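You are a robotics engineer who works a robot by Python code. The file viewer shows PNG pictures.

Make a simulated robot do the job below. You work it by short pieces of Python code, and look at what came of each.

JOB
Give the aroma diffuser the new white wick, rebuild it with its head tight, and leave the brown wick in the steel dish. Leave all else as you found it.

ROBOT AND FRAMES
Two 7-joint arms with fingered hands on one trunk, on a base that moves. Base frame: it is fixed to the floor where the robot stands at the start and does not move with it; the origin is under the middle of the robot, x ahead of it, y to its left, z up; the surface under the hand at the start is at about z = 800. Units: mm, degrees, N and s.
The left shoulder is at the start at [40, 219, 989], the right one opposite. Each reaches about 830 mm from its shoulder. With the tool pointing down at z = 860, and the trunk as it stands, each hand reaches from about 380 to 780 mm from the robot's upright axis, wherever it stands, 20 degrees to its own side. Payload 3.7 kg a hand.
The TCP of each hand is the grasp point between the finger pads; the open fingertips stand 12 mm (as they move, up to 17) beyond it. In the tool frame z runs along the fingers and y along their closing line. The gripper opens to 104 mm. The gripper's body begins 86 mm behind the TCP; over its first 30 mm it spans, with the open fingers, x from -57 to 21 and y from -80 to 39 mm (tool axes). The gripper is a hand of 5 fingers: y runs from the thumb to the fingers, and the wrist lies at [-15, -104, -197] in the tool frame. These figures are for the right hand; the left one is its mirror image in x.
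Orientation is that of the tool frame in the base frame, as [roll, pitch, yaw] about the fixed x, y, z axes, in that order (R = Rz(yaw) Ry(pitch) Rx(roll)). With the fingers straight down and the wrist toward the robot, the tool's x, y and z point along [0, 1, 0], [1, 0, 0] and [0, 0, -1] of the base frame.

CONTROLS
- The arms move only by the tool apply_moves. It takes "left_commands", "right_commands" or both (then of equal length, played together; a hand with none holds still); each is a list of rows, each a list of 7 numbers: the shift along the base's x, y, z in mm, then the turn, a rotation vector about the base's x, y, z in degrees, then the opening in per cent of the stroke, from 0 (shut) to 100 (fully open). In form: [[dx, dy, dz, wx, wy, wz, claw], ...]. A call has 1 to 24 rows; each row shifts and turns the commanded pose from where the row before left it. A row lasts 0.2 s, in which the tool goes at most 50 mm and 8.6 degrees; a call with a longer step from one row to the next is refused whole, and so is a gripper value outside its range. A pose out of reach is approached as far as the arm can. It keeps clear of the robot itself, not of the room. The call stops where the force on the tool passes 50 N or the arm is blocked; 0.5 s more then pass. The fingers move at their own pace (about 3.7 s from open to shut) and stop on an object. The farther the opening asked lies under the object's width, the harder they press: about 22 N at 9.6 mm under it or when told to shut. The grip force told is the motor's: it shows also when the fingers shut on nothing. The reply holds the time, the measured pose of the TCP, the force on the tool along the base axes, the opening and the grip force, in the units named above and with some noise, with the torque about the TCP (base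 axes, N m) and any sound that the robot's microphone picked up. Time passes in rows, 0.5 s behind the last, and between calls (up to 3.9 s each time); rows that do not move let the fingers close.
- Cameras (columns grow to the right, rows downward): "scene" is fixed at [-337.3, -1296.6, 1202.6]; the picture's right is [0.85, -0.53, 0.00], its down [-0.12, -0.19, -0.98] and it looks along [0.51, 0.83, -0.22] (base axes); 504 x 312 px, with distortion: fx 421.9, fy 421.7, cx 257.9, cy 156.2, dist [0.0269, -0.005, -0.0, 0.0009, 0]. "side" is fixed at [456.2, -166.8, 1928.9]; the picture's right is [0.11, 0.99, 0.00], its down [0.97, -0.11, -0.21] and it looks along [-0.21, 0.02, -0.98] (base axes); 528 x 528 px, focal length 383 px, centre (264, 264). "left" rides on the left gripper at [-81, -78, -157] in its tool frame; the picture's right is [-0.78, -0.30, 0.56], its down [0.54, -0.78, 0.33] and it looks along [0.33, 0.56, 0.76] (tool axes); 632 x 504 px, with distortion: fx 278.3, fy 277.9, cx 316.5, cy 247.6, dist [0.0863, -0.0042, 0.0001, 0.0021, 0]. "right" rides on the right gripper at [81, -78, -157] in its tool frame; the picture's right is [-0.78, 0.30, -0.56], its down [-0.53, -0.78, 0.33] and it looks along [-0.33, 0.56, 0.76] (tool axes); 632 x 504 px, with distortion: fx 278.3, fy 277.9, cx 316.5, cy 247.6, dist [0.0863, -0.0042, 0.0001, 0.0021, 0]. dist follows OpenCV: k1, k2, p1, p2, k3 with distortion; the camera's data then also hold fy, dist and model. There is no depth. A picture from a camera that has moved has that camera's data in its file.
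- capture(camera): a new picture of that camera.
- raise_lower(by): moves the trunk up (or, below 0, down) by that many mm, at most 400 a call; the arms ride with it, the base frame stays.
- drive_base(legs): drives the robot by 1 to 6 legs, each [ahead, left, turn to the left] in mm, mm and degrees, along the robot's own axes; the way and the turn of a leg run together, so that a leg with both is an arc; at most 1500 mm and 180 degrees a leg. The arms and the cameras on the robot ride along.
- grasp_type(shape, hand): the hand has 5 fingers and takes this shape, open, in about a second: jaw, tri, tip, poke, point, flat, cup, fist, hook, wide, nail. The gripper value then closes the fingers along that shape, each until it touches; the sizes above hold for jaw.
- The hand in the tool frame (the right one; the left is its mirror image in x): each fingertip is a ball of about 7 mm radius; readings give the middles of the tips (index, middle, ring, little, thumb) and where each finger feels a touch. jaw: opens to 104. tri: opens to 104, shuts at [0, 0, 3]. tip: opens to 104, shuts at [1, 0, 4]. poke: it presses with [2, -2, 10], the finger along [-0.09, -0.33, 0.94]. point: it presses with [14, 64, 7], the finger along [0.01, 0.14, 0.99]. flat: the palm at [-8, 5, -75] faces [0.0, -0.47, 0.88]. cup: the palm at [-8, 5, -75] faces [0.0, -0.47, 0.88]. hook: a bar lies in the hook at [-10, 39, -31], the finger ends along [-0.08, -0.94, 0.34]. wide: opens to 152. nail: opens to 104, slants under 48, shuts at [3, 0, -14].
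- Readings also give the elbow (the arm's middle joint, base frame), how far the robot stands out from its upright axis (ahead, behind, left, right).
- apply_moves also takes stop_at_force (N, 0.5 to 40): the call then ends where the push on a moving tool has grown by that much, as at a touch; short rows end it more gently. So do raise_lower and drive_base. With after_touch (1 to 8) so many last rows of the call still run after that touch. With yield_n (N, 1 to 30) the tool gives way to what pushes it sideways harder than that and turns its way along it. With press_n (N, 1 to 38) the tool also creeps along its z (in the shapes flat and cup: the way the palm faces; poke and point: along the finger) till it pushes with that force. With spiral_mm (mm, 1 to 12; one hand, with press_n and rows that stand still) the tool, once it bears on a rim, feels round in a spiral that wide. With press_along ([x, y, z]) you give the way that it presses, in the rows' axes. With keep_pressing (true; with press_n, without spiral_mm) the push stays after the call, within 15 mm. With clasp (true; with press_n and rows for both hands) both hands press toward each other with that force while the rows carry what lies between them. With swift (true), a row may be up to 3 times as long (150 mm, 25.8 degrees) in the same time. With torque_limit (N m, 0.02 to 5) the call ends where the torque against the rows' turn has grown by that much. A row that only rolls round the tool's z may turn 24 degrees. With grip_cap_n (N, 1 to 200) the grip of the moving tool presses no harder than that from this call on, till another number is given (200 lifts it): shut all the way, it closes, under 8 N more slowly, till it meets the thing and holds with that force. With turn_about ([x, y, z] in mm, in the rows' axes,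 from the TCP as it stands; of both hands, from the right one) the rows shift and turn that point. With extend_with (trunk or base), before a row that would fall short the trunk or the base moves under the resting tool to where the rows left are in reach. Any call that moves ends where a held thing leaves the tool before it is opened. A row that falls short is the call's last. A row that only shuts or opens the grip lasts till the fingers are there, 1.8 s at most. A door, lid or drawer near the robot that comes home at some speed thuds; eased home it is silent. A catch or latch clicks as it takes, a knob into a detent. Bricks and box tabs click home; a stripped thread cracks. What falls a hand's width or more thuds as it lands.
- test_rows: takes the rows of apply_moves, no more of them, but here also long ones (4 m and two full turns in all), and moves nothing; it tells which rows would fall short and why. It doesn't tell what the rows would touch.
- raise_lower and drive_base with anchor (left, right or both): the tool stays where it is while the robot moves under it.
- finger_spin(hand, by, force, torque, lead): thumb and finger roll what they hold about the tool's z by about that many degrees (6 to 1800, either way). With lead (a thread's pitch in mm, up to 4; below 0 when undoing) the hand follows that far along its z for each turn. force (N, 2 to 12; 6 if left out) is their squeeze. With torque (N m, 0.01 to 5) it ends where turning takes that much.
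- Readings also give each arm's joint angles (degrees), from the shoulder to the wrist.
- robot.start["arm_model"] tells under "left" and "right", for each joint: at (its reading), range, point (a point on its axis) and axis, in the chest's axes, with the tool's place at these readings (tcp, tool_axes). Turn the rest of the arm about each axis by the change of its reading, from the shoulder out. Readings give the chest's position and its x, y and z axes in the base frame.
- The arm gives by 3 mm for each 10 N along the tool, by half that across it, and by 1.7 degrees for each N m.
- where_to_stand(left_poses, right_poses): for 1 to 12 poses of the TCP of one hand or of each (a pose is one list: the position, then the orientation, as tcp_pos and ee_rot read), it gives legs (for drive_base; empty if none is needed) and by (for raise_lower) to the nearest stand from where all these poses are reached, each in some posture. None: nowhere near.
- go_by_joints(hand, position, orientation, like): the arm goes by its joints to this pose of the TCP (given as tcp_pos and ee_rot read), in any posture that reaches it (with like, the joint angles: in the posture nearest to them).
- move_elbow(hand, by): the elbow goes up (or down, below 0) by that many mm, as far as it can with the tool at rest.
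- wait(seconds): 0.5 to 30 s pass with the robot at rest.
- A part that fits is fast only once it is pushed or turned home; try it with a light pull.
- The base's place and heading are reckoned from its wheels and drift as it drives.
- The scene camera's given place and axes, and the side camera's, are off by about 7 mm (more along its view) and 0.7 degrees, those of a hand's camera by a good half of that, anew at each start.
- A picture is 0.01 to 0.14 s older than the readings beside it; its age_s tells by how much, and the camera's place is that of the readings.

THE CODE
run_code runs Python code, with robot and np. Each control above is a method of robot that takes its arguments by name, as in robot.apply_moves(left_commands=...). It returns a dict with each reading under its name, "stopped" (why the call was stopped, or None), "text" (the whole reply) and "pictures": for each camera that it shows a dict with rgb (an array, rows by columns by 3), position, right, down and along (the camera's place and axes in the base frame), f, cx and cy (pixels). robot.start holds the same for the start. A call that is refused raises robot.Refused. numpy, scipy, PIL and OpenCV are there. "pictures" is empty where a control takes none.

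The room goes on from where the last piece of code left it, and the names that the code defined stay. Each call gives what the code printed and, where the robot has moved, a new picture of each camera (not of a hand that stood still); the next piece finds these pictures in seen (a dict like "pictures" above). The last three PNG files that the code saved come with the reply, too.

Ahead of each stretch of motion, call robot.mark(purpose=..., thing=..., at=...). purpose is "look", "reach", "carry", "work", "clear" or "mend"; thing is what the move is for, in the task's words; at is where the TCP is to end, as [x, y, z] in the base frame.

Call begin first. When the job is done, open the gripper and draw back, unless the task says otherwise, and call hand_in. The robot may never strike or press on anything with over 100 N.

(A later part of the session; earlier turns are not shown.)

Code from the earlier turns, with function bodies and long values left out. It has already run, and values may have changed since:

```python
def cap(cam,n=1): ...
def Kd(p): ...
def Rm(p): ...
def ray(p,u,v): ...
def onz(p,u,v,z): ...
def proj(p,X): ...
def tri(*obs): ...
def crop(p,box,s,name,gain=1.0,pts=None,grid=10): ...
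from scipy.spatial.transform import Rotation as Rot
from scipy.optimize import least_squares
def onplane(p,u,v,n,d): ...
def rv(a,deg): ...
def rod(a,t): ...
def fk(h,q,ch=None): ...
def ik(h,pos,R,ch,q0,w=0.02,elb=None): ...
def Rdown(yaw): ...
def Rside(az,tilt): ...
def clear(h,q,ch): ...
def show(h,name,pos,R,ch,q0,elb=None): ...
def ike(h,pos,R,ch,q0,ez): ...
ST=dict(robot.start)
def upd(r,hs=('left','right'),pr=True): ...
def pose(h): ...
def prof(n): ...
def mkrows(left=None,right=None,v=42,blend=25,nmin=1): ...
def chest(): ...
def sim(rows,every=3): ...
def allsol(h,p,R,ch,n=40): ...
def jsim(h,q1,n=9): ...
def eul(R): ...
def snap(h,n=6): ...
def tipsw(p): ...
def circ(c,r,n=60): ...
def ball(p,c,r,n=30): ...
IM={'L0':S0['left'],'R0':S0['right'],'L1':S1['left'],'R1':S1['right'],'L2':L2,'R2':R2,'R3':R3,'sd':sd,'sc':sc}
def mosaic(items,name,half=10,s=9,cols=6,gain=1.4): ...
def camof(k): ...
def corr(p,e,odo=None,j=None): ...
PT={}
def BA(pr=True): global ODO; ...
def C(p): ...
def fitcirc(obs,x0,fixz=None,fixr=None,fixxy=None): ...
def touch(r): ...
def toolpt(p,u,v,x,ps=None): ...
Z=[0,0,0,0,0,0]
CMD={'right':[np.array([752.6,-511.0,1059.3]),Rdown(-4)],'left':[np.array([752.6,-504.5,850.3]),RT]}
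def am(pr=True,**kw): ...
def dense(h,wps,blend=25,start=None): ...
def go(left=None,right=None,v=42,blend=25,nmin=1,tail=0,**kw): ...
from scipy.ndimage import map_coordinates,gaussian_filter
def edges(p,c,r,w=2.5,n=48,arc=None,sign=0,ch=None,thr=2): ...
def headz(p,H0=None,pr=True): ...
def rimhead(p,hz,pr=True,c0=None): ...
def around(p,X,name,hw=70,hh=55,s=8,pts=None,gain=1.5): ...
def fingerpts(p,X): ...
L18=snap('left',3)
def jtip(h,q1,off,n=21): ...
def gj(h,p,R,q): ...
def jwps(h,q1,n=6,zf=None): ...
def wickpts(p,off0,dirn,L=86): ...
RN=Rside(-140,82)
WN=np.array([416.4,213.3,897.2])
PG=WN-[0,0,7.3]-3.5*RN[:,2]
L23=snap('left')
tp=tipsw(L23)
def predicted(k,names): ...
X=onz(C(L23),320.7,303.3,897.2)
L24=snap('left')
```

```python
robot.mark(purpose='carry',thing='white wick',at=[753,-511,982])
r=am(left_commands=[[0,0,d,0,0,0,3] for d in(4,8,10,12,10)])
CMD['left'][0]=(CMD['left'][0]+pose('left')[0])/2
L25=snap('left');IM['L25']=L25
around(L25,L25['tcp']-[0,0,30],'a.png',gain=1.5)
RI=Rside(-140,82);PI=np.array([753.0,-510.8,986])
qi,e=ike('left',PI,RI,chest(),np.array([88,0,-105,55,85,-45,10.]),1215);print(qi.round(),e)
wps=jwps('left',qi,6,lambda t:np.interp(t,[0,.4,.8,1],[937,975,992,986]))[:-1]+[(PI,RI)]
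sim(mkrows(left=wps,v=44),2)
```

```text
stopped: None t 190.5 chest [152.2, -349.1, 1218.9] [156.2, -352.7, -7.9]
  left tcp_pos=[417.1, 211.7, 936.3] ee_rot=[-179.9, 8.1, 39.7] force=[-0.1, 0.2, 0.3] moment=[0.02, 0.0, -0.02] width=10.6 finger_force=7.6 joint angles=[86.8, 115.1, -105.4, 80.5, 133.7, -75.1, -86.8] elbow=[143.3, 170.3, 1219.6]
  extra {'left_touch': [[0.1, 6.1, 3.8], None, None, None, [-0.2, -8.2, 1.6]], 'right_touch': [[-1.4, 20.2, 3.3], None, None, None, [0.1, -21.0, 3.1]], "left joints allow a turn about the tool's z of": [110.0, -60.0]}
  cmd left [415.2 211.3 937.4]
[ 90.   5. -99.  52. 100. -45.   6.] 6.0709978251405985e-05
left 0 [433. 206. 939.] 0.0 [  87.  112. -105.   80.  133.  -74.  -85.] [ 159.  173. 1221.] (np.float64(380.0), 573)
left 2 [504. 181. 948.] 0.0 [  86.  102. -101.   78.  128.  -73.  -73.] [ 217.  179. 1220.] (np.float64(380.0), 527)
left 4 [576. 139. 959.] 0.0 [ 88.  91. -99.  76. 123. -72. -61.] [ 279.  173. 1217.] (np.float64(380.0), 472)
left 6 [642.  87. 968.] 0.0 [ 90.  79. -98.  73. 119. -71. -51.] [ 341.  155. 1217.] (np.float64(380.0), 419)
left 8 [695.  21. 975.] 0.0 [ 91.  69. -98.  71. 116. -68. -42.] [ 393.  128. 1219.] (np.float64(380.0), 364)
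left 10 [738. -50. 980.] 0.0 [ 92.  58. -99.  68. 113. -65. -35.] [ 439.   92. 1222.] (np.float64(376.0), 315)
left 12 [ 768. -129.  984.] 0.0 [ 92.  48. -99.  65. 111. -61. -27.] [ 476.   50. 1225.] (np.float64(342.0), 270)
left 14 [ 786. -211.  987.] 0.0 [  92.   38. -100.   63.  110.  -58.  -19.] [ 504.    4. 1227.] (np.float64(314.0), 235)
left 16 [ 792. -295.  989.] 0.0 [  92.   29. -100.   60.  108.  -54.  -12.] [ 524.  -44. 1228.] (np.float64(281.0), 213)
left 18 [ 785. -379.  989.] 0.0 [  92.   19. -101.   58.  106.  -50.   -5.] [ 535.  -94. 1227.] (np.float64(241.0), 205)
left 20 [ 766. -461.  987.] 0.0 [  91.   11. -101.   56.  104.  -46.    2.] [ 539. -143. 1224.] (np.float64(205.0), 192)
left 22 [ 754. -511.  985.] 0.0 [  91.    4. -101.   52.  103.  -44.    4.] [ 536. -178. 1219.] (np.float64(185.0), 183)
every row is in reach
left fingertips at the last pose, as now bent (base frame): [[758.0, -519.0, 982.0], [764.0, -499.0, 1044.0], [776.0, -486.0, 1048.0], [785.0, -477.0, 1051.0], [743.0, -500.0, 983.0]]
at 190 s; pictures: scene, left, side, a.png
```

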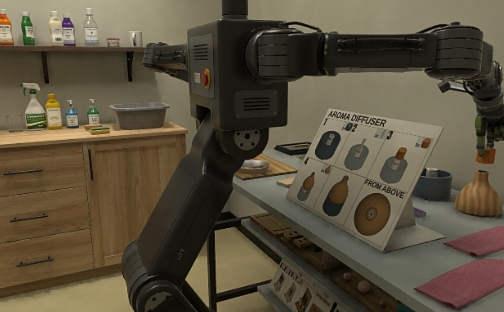

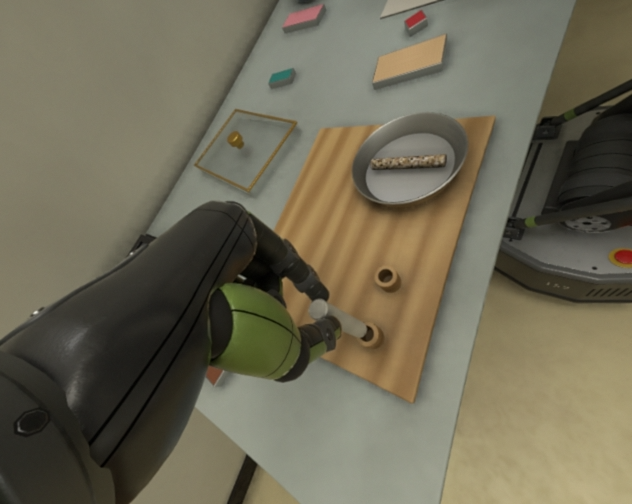

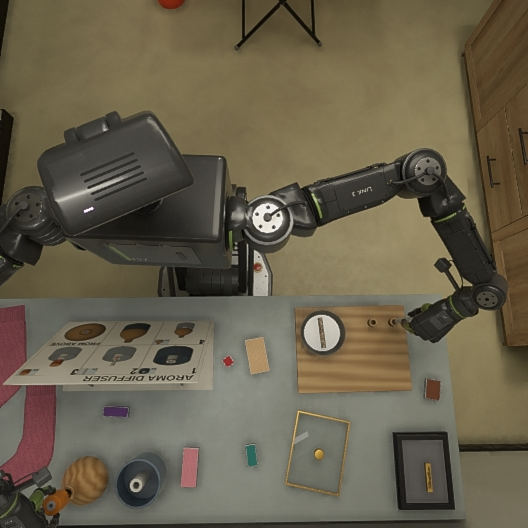

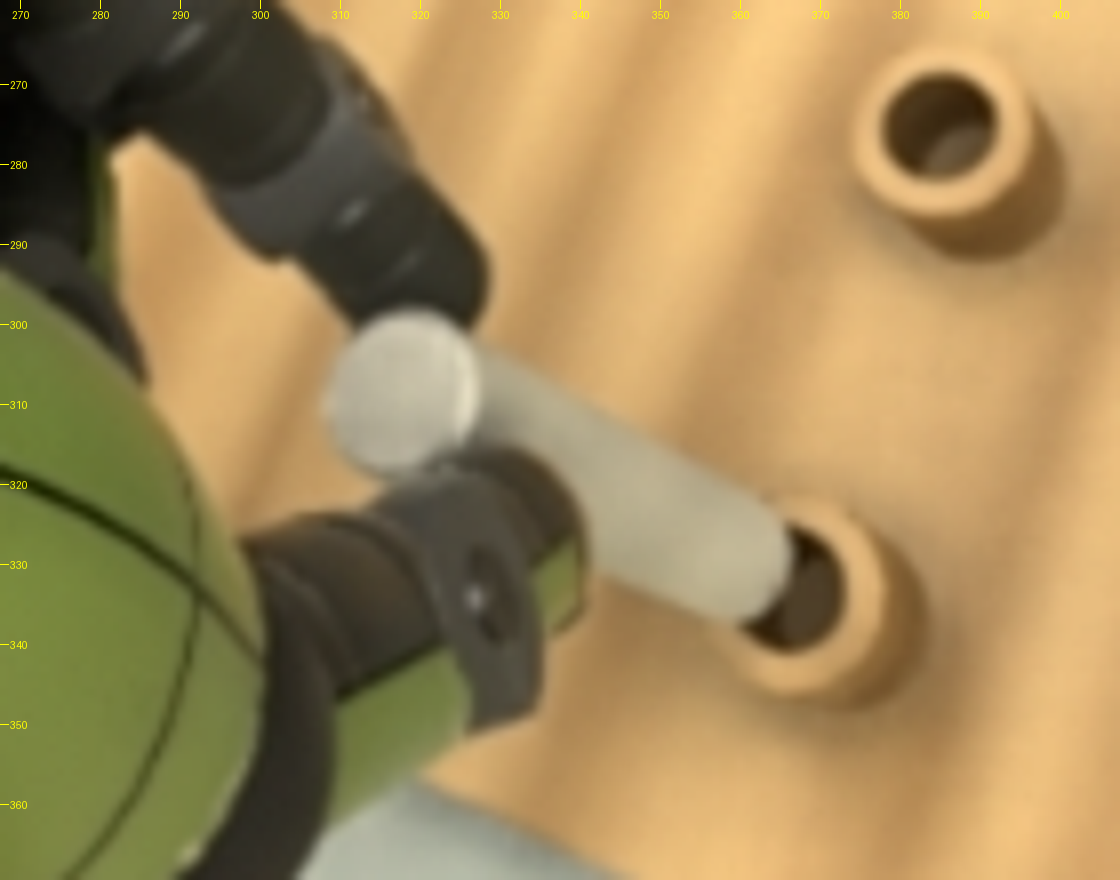

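```python
PI=np.array([752.8,-511,980])
wps=[([555,95,968],RI),([690,-190,988],RI),(PI,RI)]
rows=mkrows(left=wps,v=46,blend=50);t=robot.test_rows(**rows)['text'];print(len(rows['left_commands']),t[:200])
if t.startswith('every row'):
    r=go(left=wps,v=46,blend=50,tail=1)
    L26=snap('left');IM['L26']=L26;R26=snap('right');IM['R26']=R26
    A=PT['tube'][:2];ZT=PT['tube'][2]
    m2=np.concatenate([circ([*A,ZT],15.2,40),circ([*A,ZT],8.5,24)])
    around(L26,[*A,915],'a.png',hw=55,hh=45,s=10,pts=m2,gain=1.3);around(R26,[*A,935],'b.png',hh=85,s=6,pts=m2,gain=1.3)
```

```text
20 every row is in reach
left fingertips at the last pose, as now bent (base frame): [[758.0, -519.0, 976.0], [764.0, -499.0, 1038.0], [776.0, -486.0, 1042.0], [785.0, -477.0, 1046.0], [743.0, -500.0, 97
stopped: None t 195.7 chest [155.9, -352.1, 1219.0] [156.2, -352.7, -7.9]
  left tcp_pos=[753.1, -510.5, 979.0] ee_rot=[-179.8, 8.0, 39.8] force=[-0.6, 0.1, -0.3] moment=[-0.02, -0.01, -0.01] width=10.0 finger_force=8.1 joint angles=[88.2, 5.4, -96.7, 53.9, 96.4, -45.7, 6.8] elbow=[535.7, -169.9, 1207.5]
  extra {'left_touch': [[0.0, 6.8, 3.8], None, None, None, [-0.3, -7.1, 1.7]], 'right_touch': [[-1.7, 20.3, 4.5], None, None, None, [0.8, -21.1, 3.0]], "left joints allow a turn about the tool's z of": [30.0, -80.0]}
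  cmd left [ 752.8 -511.   980. ]
at 196 s; pictures: scene, left, side, a.png, b.png
```

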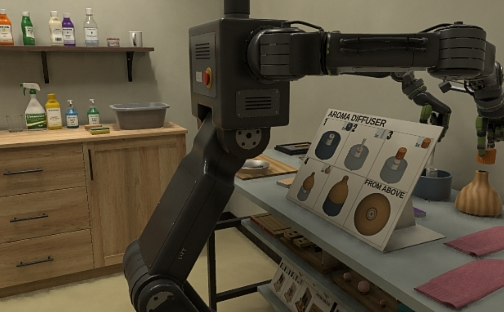

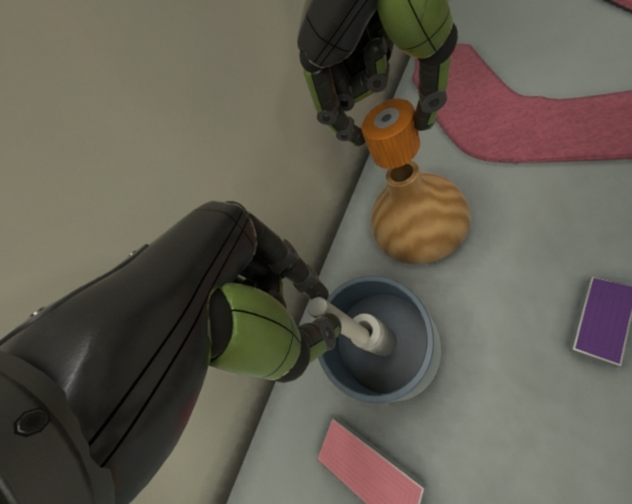

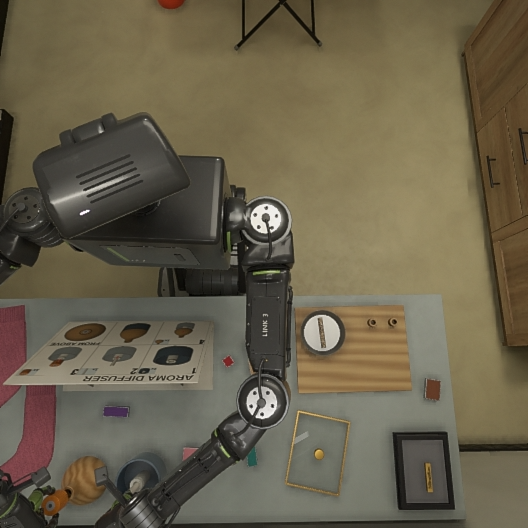

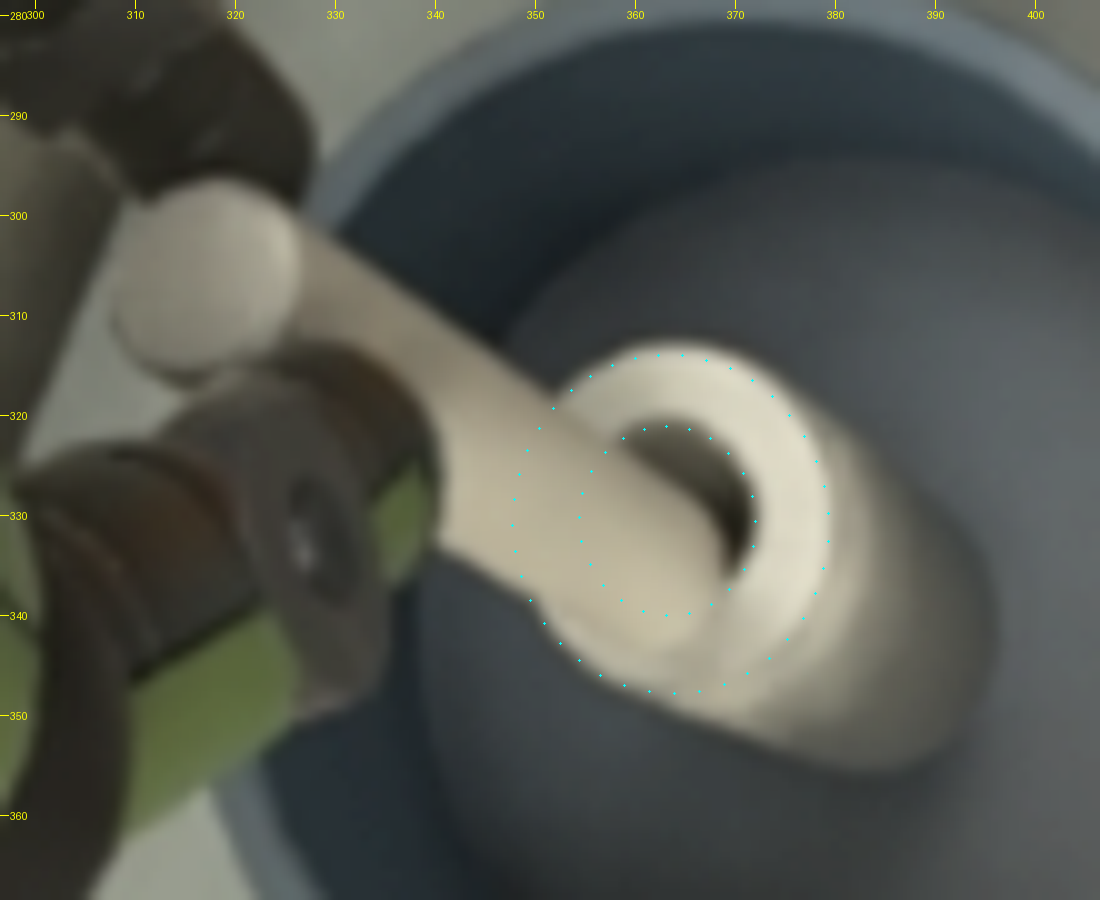

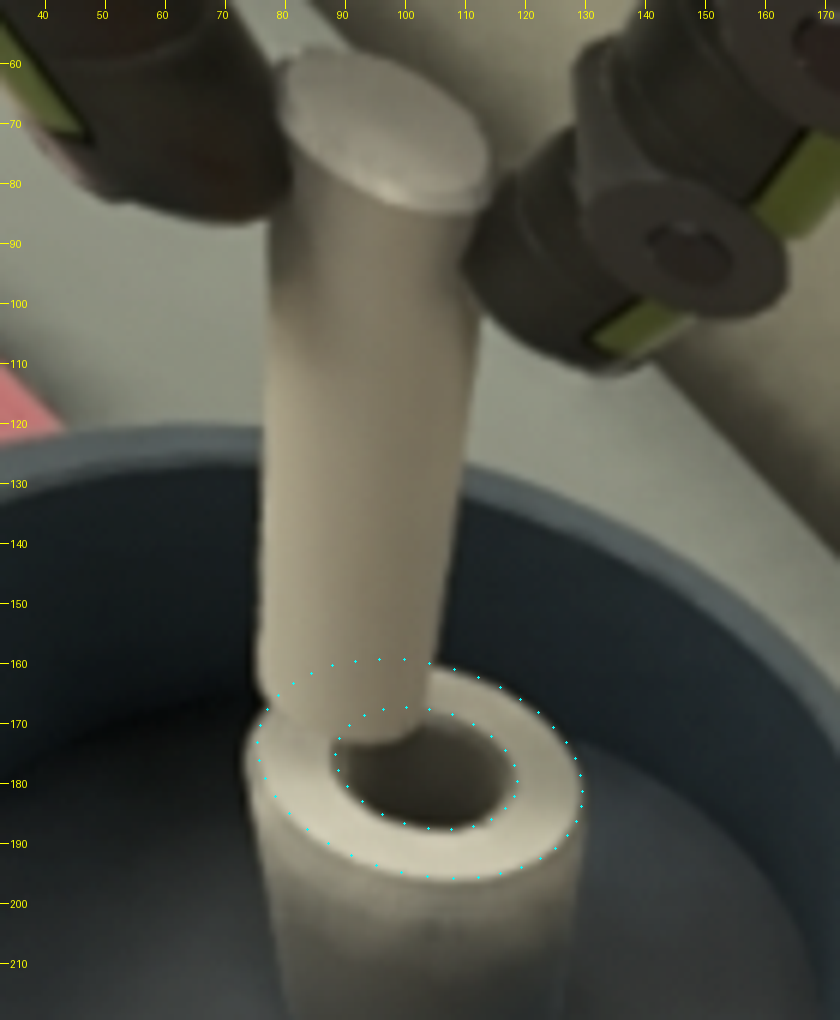

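```python
def anchor(p,uv,X):
    q=C(p);o,d=ray(q,*uv);X=np.array(X,float);q['position']=q['position']+(X-o)-d*((X-o)@d);return q
def tubeuv(p,arc):
    q=C(p);x=np.array([*A,ZT,14.8])
    for w in(2.5,1.5):
        e=edges(q,x[:3],x[3],w,48,arc,ch=[-.5,-.5,-.5]);x,rm=fitcirc([(q,e)],x,fixz=ZT)
    return proj(q,x[:3])[0],x,rm
def siledges(q,a,b,r,ts,side,w=2.5):
    g=gaussian_filter(q['rgb'].astype(float).mean(2),.6);out=[];d=(b-a)/np.linalg.norm(b-a)
    for t in ts:
        c=a+(b-a)*t;n=np.cross(d,c-q['position']);n*=side/np.linalg.norm(n)
        u0,u1=proj(q,[c+n*r,c+n*(r+1)]);nn=(u1-u0)/np.linalg.norm(u1-u0);s=np.arange(-w,w,.1);pp=u0+s[:,None]*nn
        gr=-np.gradient(map_coordinates(g,[pp[:,1],pp[:,0]],order=3),.1);j=gr.argmax()
        if 1<j<len(s)-2 and gr[j]>5: out.append(pp[j])
    return out
def fitwick(qL,qR,a,b,tsL=(np.linspace(.15,.65,8),np.linspace(.55,.7,4)),tsR=np.linspace(.25,.85,10)):
    for it in range(2):
        E=[]
        sL=1 if proj(qL,a+np.cross(b-a,a-qL['position'])*1e-4)[0][1]<proj(qL,a)[0][1] else -1
        E+=[(qL,e) for e in siledges(qL,a,b,7,tsL[0],sL)+siledges(qL,a,b,7,tsL[1],-sL)]
        E+=[(qR,e) for e in siledges(qR,a,b,7,tsR,1)+siledges(qR,a,b,7,tsR,-1)]
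        rs=[ray(q,*e) for q,e in E]
        def f(x):
            aa=np.r_[x[:2],a[2]];bb=np.r_[x[2:4],b[2]];d=bb-aa
            return [abs((o-aa)@np.cross(d,v))/np.linalg.norm(np.cross(d,v))-x[4] for o,v in rs]
        s=least_squares(f,np.r_[a[:2],b[:2],7],loss='soft_l1',f_scale=.2);a=np.r_[s.x[:2],a[2]];b=np.r_[s.x[2:4],b[2]]
    print('top',a.round(2),'bottom',b.round(2),'r',s.x[4].round(2),'n',len(E),'rms',np.std(s.fun).round(2));return a,b
qL=anchor(L26,(363.6,329.4),[*A,ZT]);qR=anchor(R26,(102.7,178.1),[*A,ZT])
a0=tri((qL,317.2,306.6),(qR,96.5,70.5));b0=tri((qL,361.5,335.3),(qR,89.8,163.5));print(a0,b0)
wa,wb=fitwick(qL,qR,a0[0],b0[0])
d=(wb-wa)/np.linalg.norm(wb-wa);print('tilt',np.degrees(np.arccos(-d[2])),'tool dir',L26['R'].T@d)
mm=np.r_[circ(wa,7,20),circ(wb,7,20),m2]
crop(L26,(295,280,405,370),10,'a.png',1.4,pts=proj(qL,mm));crop(R26,(40,50,170,220),6,'b.png',1.4,pts=proj(qR,mm))
```

```text
(array([ 753.1, -509.1,  982.1]), [0.0, 0.0]) (array([ 749.2, -504.7,  898. ]), [0.5, 0.5])
top [ 753.54 -509.03  982.1 ] bottom [ 749.75 -504.92  898.  ] r 7.17 n 24 rms 0.22
tilt 3.800902542168935 tool dir [ 0.13558956 -0.06275586  0.98877559]
at 196 s; pictures: a.png, b.png
```

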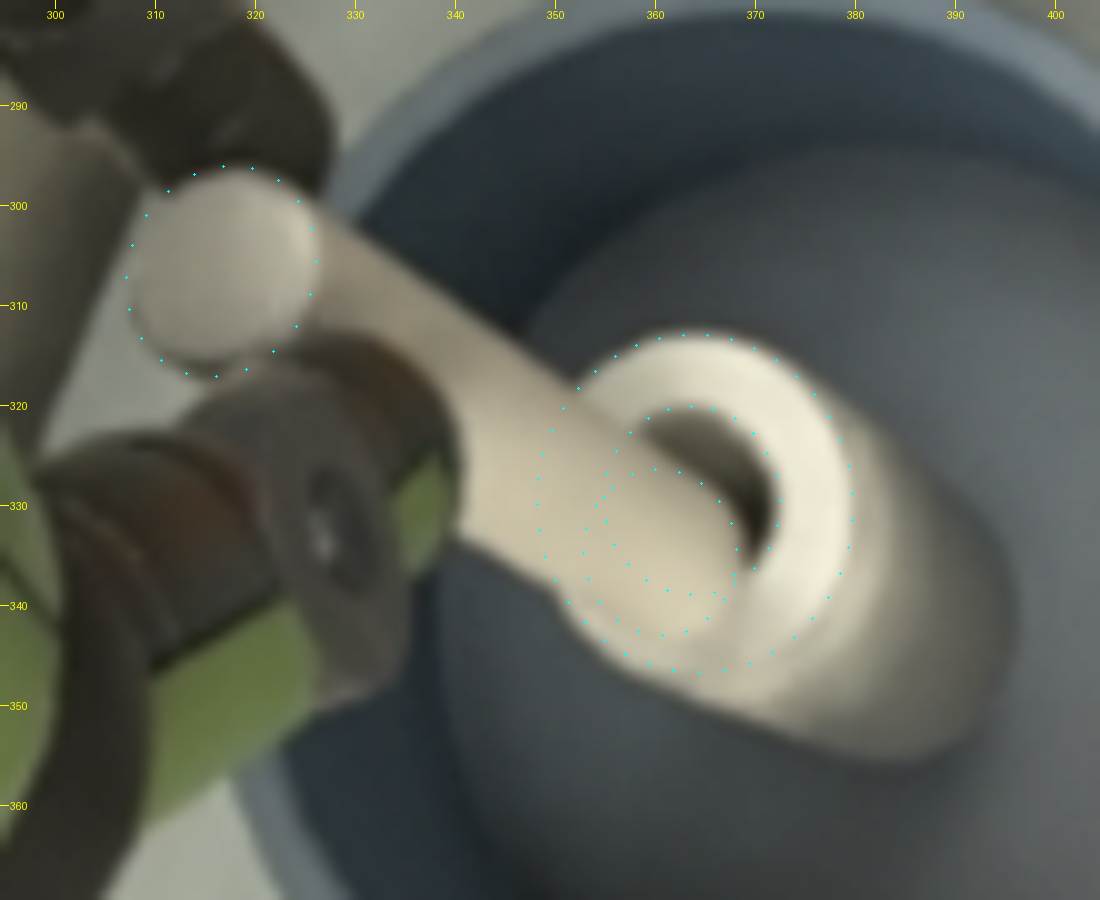

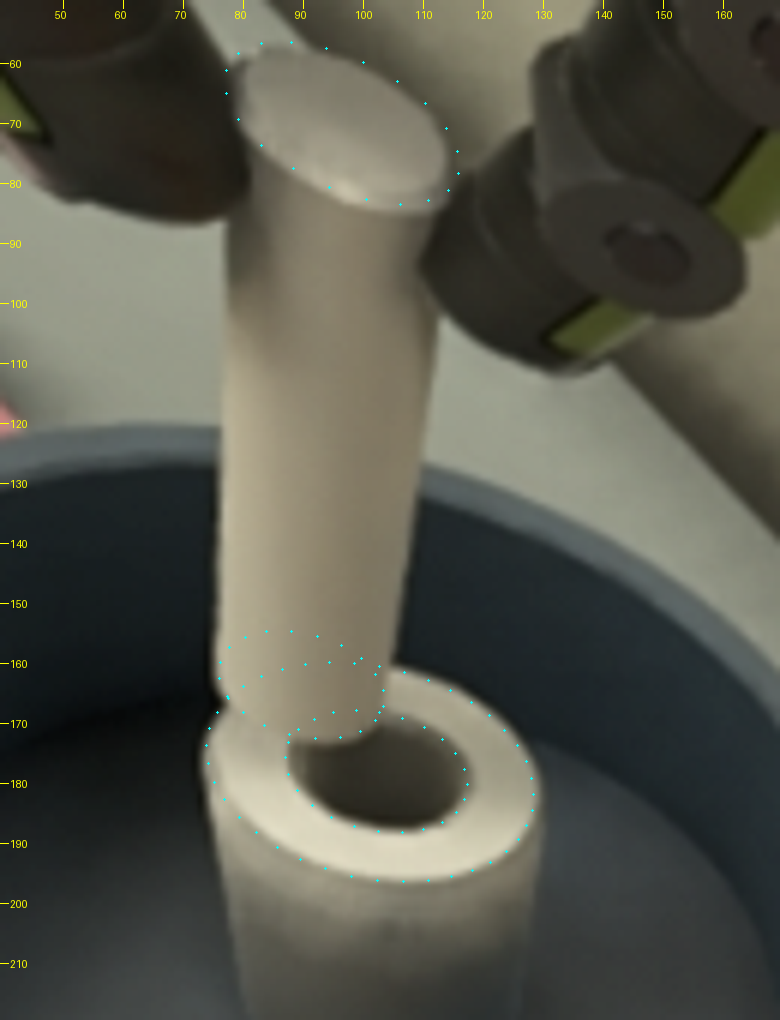

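```python
def alignrows(tcp,a,b,target,n=3,op=3,frac=1.0):
    d=(b-a)/np.linalg.norm(b-a);ax=np.cross(d,[0,0,-1.]);w=ax/np.linalg.norm(ax)*np.arcsin(np.linalg.norm(ax))*frac
    Rw=Rot.from_rotvec(w).as_matrix();sh=np.array(target)-(tcp+Rw@(b-tcp));print('shift',sh.round(2),'turn',np.degrees(w).round(2))
    return [[float(x) for x in(*(sh/n),*(np.degrees(w)/n),op)]]*n
r=am(left_commands=alignrows(L26['tcp'],wa,wb,[*A,ZT+4.5])+[Z+[3]])
L27=snap('left');IM['L27']=L27;R27=snap('right');IM['R27']=R27
uL=tubeuv(L27,lambda uv,a:uv[1]<316 or (uv[0]>366));uR=tubeuv(R27,lambda uv,a:uv[1]>172 or uv[0]<84 or uv[0]>122);print(uL,uR)
qL=anchor(L27,uL[0],[*A,ZT]);qR=anchor(R27,uR[0],[*A,ZT])
wa,wb=fitwick(qL,qR,np.array([*A,ZT+88.8]),np.array([*A,ZT+4.5]),tsL=(np.linspace(.15,.6,8),np.linspace(.55,.65,3)),tsR=np.linspace(.25,.72,10))
mm=np.r_[circ(wa,7,20),circ(wb,7,20),m2]
crop(L27,(295,280,405,370),10,'a.png',1.4,pts=proj(qL,mm));crop(R27,(40,60,170,220),6,'b.png',1.4,pts=proj(qR,mm));crop(R27,(70,150,140,205),14,'c.png',1.3)
```

```text
shift [-0.59 -2.18 -8.6 ] turn [-2.8  -2.58 -0.  ]
stopped: None t 196.7 chest [156.0, -352.1, 1219.0] [156.2, -352.7, -7.9]
  left tcp_pos=[752.4, -511.5, 971.2] ee_rot=[176.5, 7.7, 39.3] force=[-0.5, 0.2, -0.5] moment=[-0.03, -0.03, -0.05] width=10.3 finger_force=8.3 joint angles=[87.1, 7.5, -97.6, 58.1, 93.0, -40.4, 9.7] elbow=[537.3, -158.0, 1200.7]
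  extra {'left_touch': [[0.1, 6.0, 4.4], None, None, None, [0.3, -7.3, 2.0]], 'right_touch': [[-0.9, 20.1, 5.0], None, None, None, [-0.2, -20.8, 2.8]], "left joints allow a turn about the tool's z of": [30.0, -90.0]}
  cmd left [ 752.2 -513.2  971.4]
(array([359.08128502, 337.07069041]), array([ 757.62, -509.79,  884.65,   18.86]), np.float64(0.71)) (array([103.82517048, 177.98690524]), array([ 752.48, -511.22,  884.65,   15.25]), np.float64(0.27))
top [ 728.83 -564.85  973.45] bottom [ 755.93 -528.94  889.15] r 0.0 n 7 rms 0.0
at 197 s; pictures: scene, left, side, a.png, b.png, c.png
```

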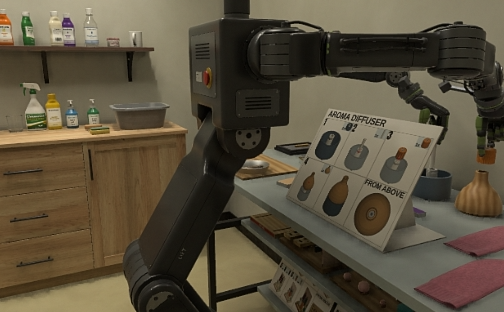

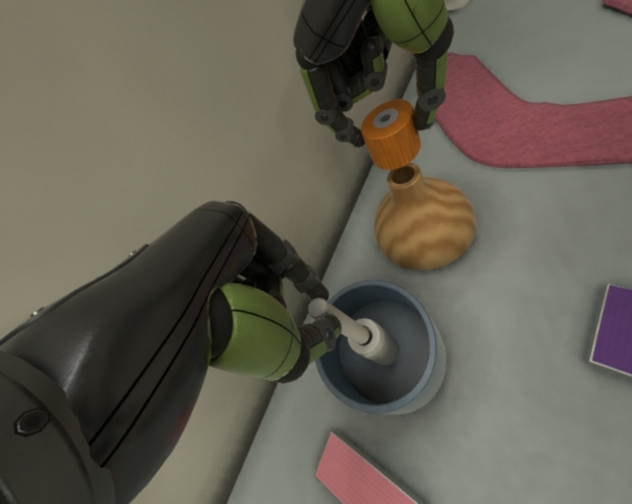

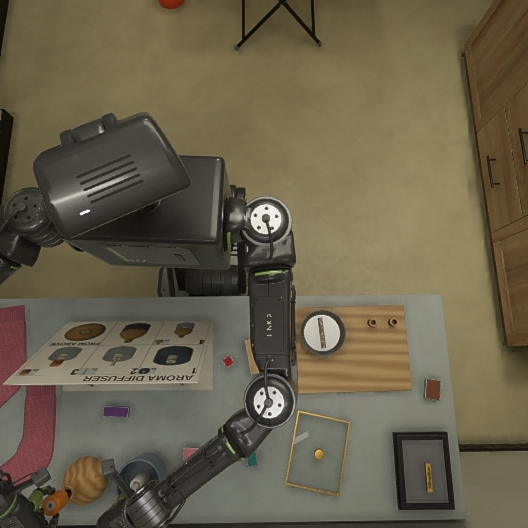

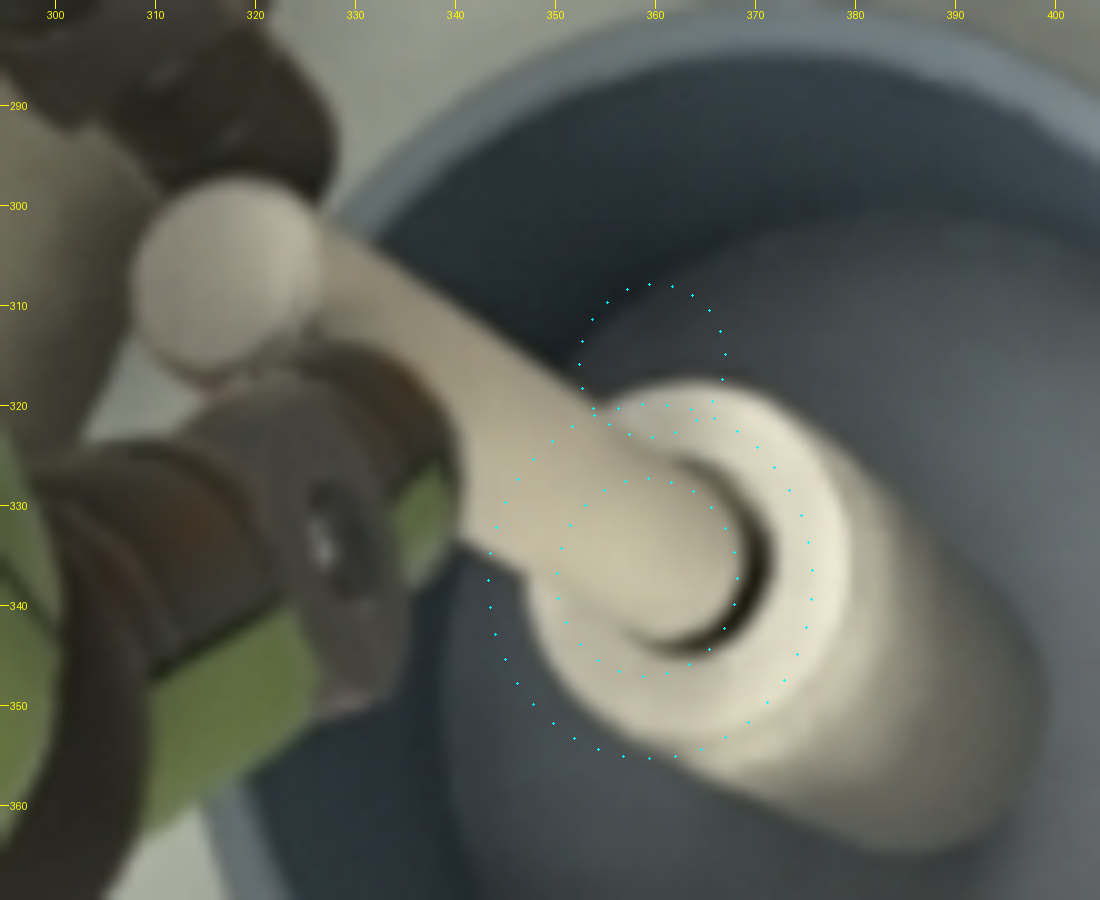

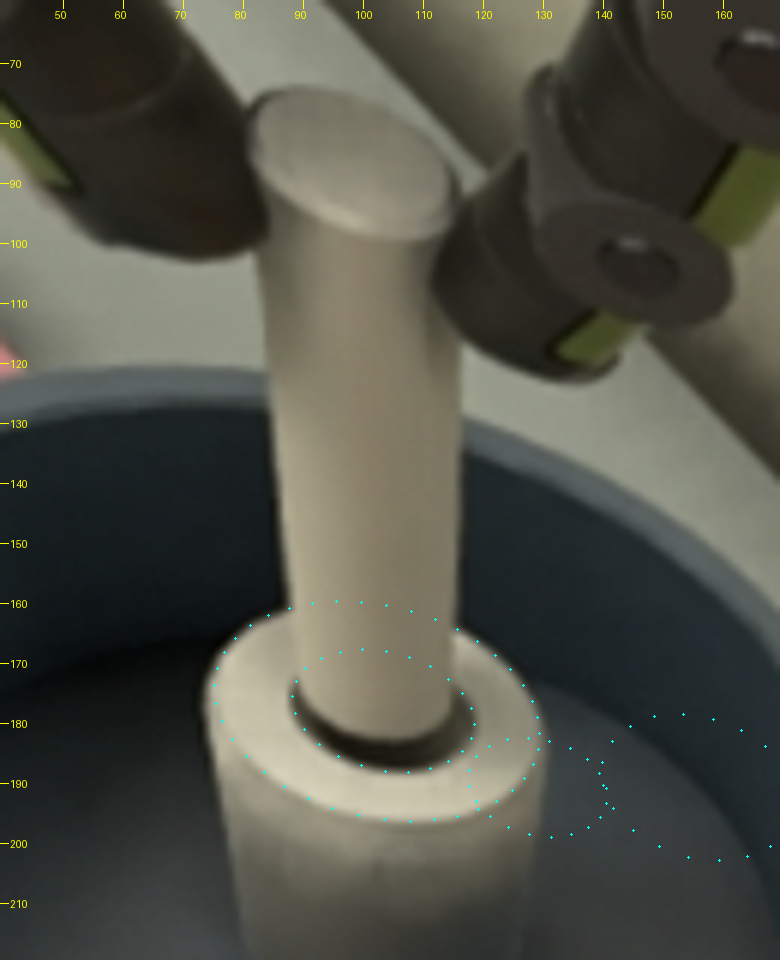

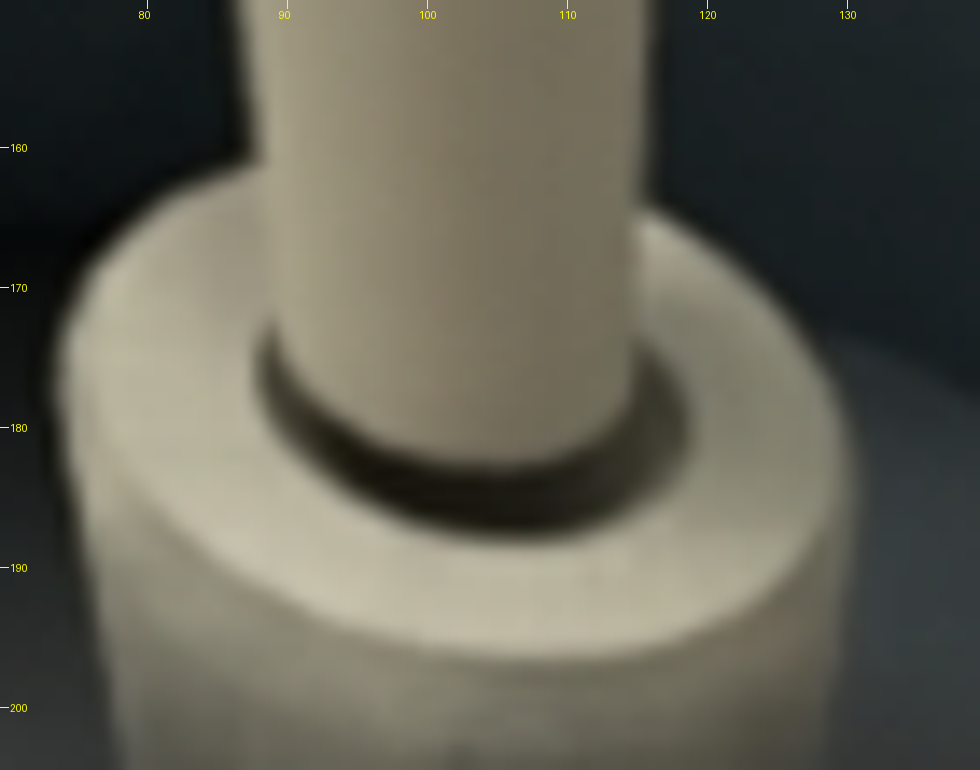

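```python
qL=anchor(L27,(363.3,335.5),[*A,ZT]);qR=anchor(R27,(103.5,178.0),[*A,ZT])
a0=tri((qL,317.2,307.3),(qR,98.7,86.7));b0=tri((qL,361,335),(qR,102.5,174.3));print(a0,b0,A)
wa,wb=fitwick(qL,qR,a0[0],b0[0],tsL=(np.linspace(.15,.6,8),np.linspace(.55,.65,3)),tsR=np.linspace(.25,.72,10))
off=A-(wb[:2]+b0[0][:2])/2;off2=A-(wa[:2]+a0[0][:2])/2-off;print(off,off2)
if np.abs(off).max()<1.3:
    robot.mark(purpose='work',thing='white wick (insert)',at=[752.5,-512.5,900])
    r=am(left_commands=[[float(off[0]),float(off[1]),-1,0,0,0,3]]+[[0,0,-2,0,0,0,3]]*7,stop_at_force=2)
    L28=snap('left',4);R28=snap('right',4)
    crop(L28,(295,280,405,370),10,'a.png',1.4);crop(R28,(40,60,170,220),6,'b.png',1.4)
```

```text
(array([ 752.3, -510.3,  973.9]), [0.3, 0.3]) (array([ 752.9, -510.4,  889.2]), [0.2, 0.2]) [ 752.80928156 -511.06098851]
top [ 752.61 -510.06  973.9 ] bottom [ 752.47 -510.28  889.2 ] r 7.15 n 25 rms 0.06
[ 0.12191548 -0.72339853] [ 0.23129807 -0.15991401]
stopped: None t 198.8 chest [155.9, -352.4, 1219.0] [156.2, -352.7, -7.9]
  left tcp_pos=[752.5, -514.0, 957.3] ee_rot=[176.5, 7.7, 39.2] force=[0.4, 0.0, -0.7] moment=[0.0, 0.03, 0.01] width=10.3 finger_force=8.5 joint angles=[85.5, 6.9, -97.6, 56.8, 92.5, -39.6, 8.9] elbow=[535.7, -160.5, 1192.9]
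  extra {'left_touch': [[0.6, 6.7, 4.3], None, None, None, [0.3, -6.9, 2.0]], 'right_touch': [[-0.5, 19.8, 4.4], None, None, None, [-0.3, -20.7, 3.2]], "left joints allow a turn about the tool's z of": [30.0, -80.0]}
  cmd left [ 752.3 -513.9  956.4]
at 199 s; pictures: scene, left, side, a.png, b.png
```

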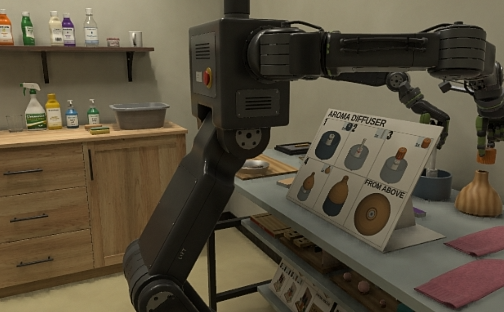

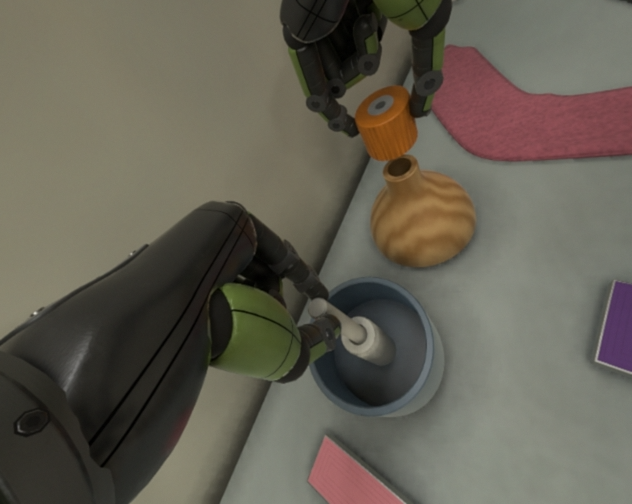

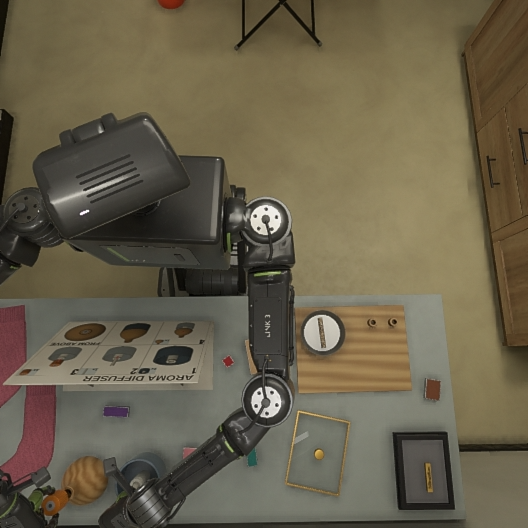

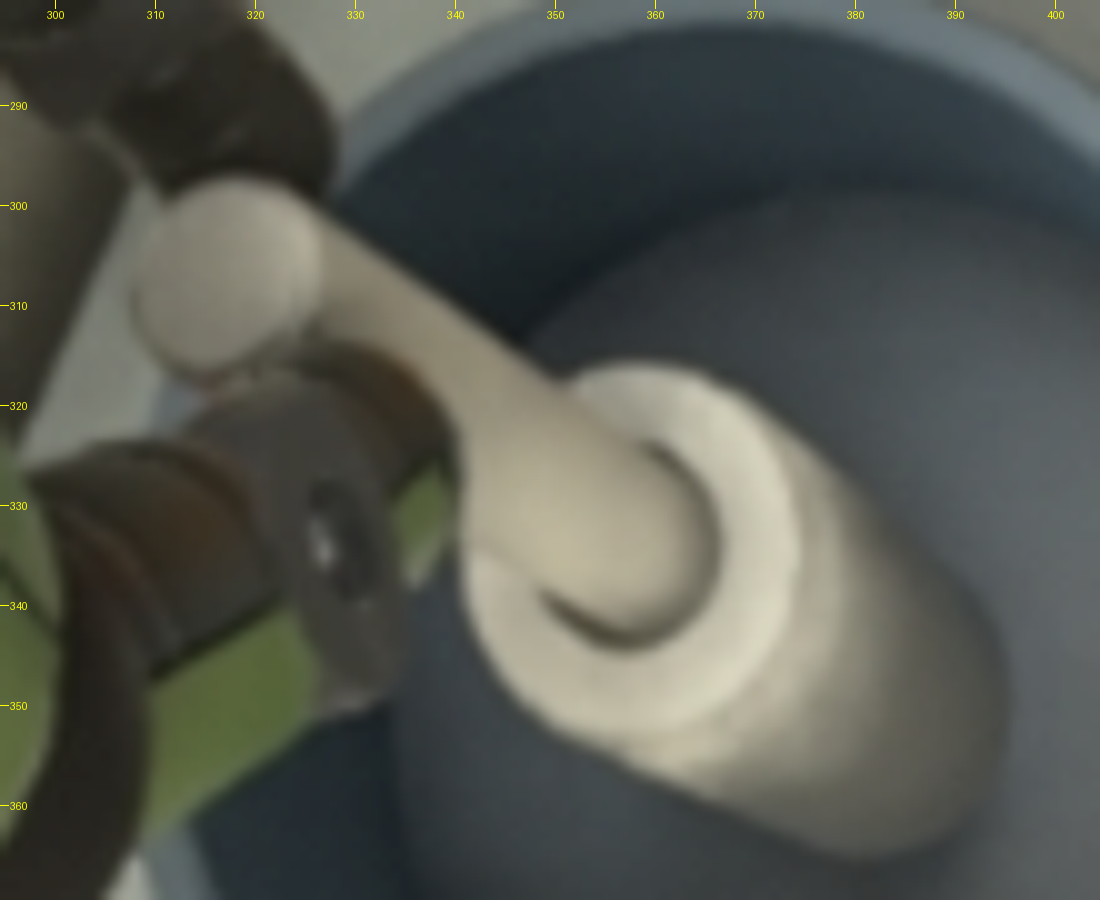

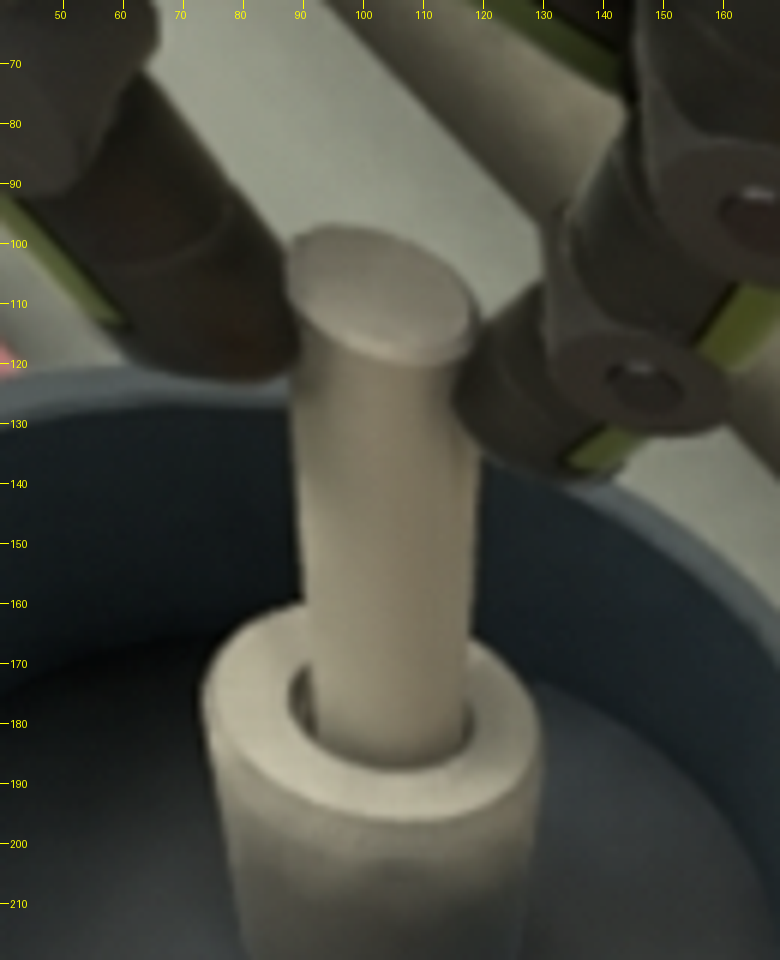

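```python
r=am(left_commands=[[0,.5,-4,0,0,0,3]]+[[0,0,-5,0,0,0,3]]*9+[[0,0,-2,0,0,0,3]]*6,stop_at_force=2.5)
L29=snap('left',4);R29=snap('right',4)
mm=np.r_[m2,circ([*A,903.6],7,20)]
around(L29,[*A,895],'a.png',pts=mm);around(R29,[*A,895],'b.png',pts=mm)
```

```text
stopped: stopped in row 16 (left hand): the force on the tool changed by as much as was asked; the commanded pose now lies on the row's line, as far along as the tool got t 202.5 chest [155.5, -351.1, 1218.5] [156.2, -352.7, -7.9]
  left tcp_pos=[753.1, -512.2, 901.1] ee_rot=[176.5, 7.8, 39.2] force=[1.1, -0.1, 2.1] moment=[0.04, -0.01, 0.0] width=10.4 finger_force=8.0 joint angles=[80.0, 5.0, -99.2, 52.0, 92.8, -34.9, 5.0] elbow=[532.4, -171.5, 1162.7]
  extra {'left_touch': [[-0.4, 6.2, 3.8], None, None, None, [-0.2, -6.5, 2.2]], 'right_touch': [[-1.4, 20.7, 3.7], None, None, None, [-0.7, -20.6, 2.8]], "left joints allow a turn about the tool's z of": [30.0, 0.0], 'stopped in row 16 (left hand)': "the force on the tool changed by as much as was asked; the commanded pose now lies on the row's line, as far along as the tool got"}
  cmd left [ 753.1 -512.2  901.1]
at 203 s; pictures: scene, left, side, a.png, b.png
```

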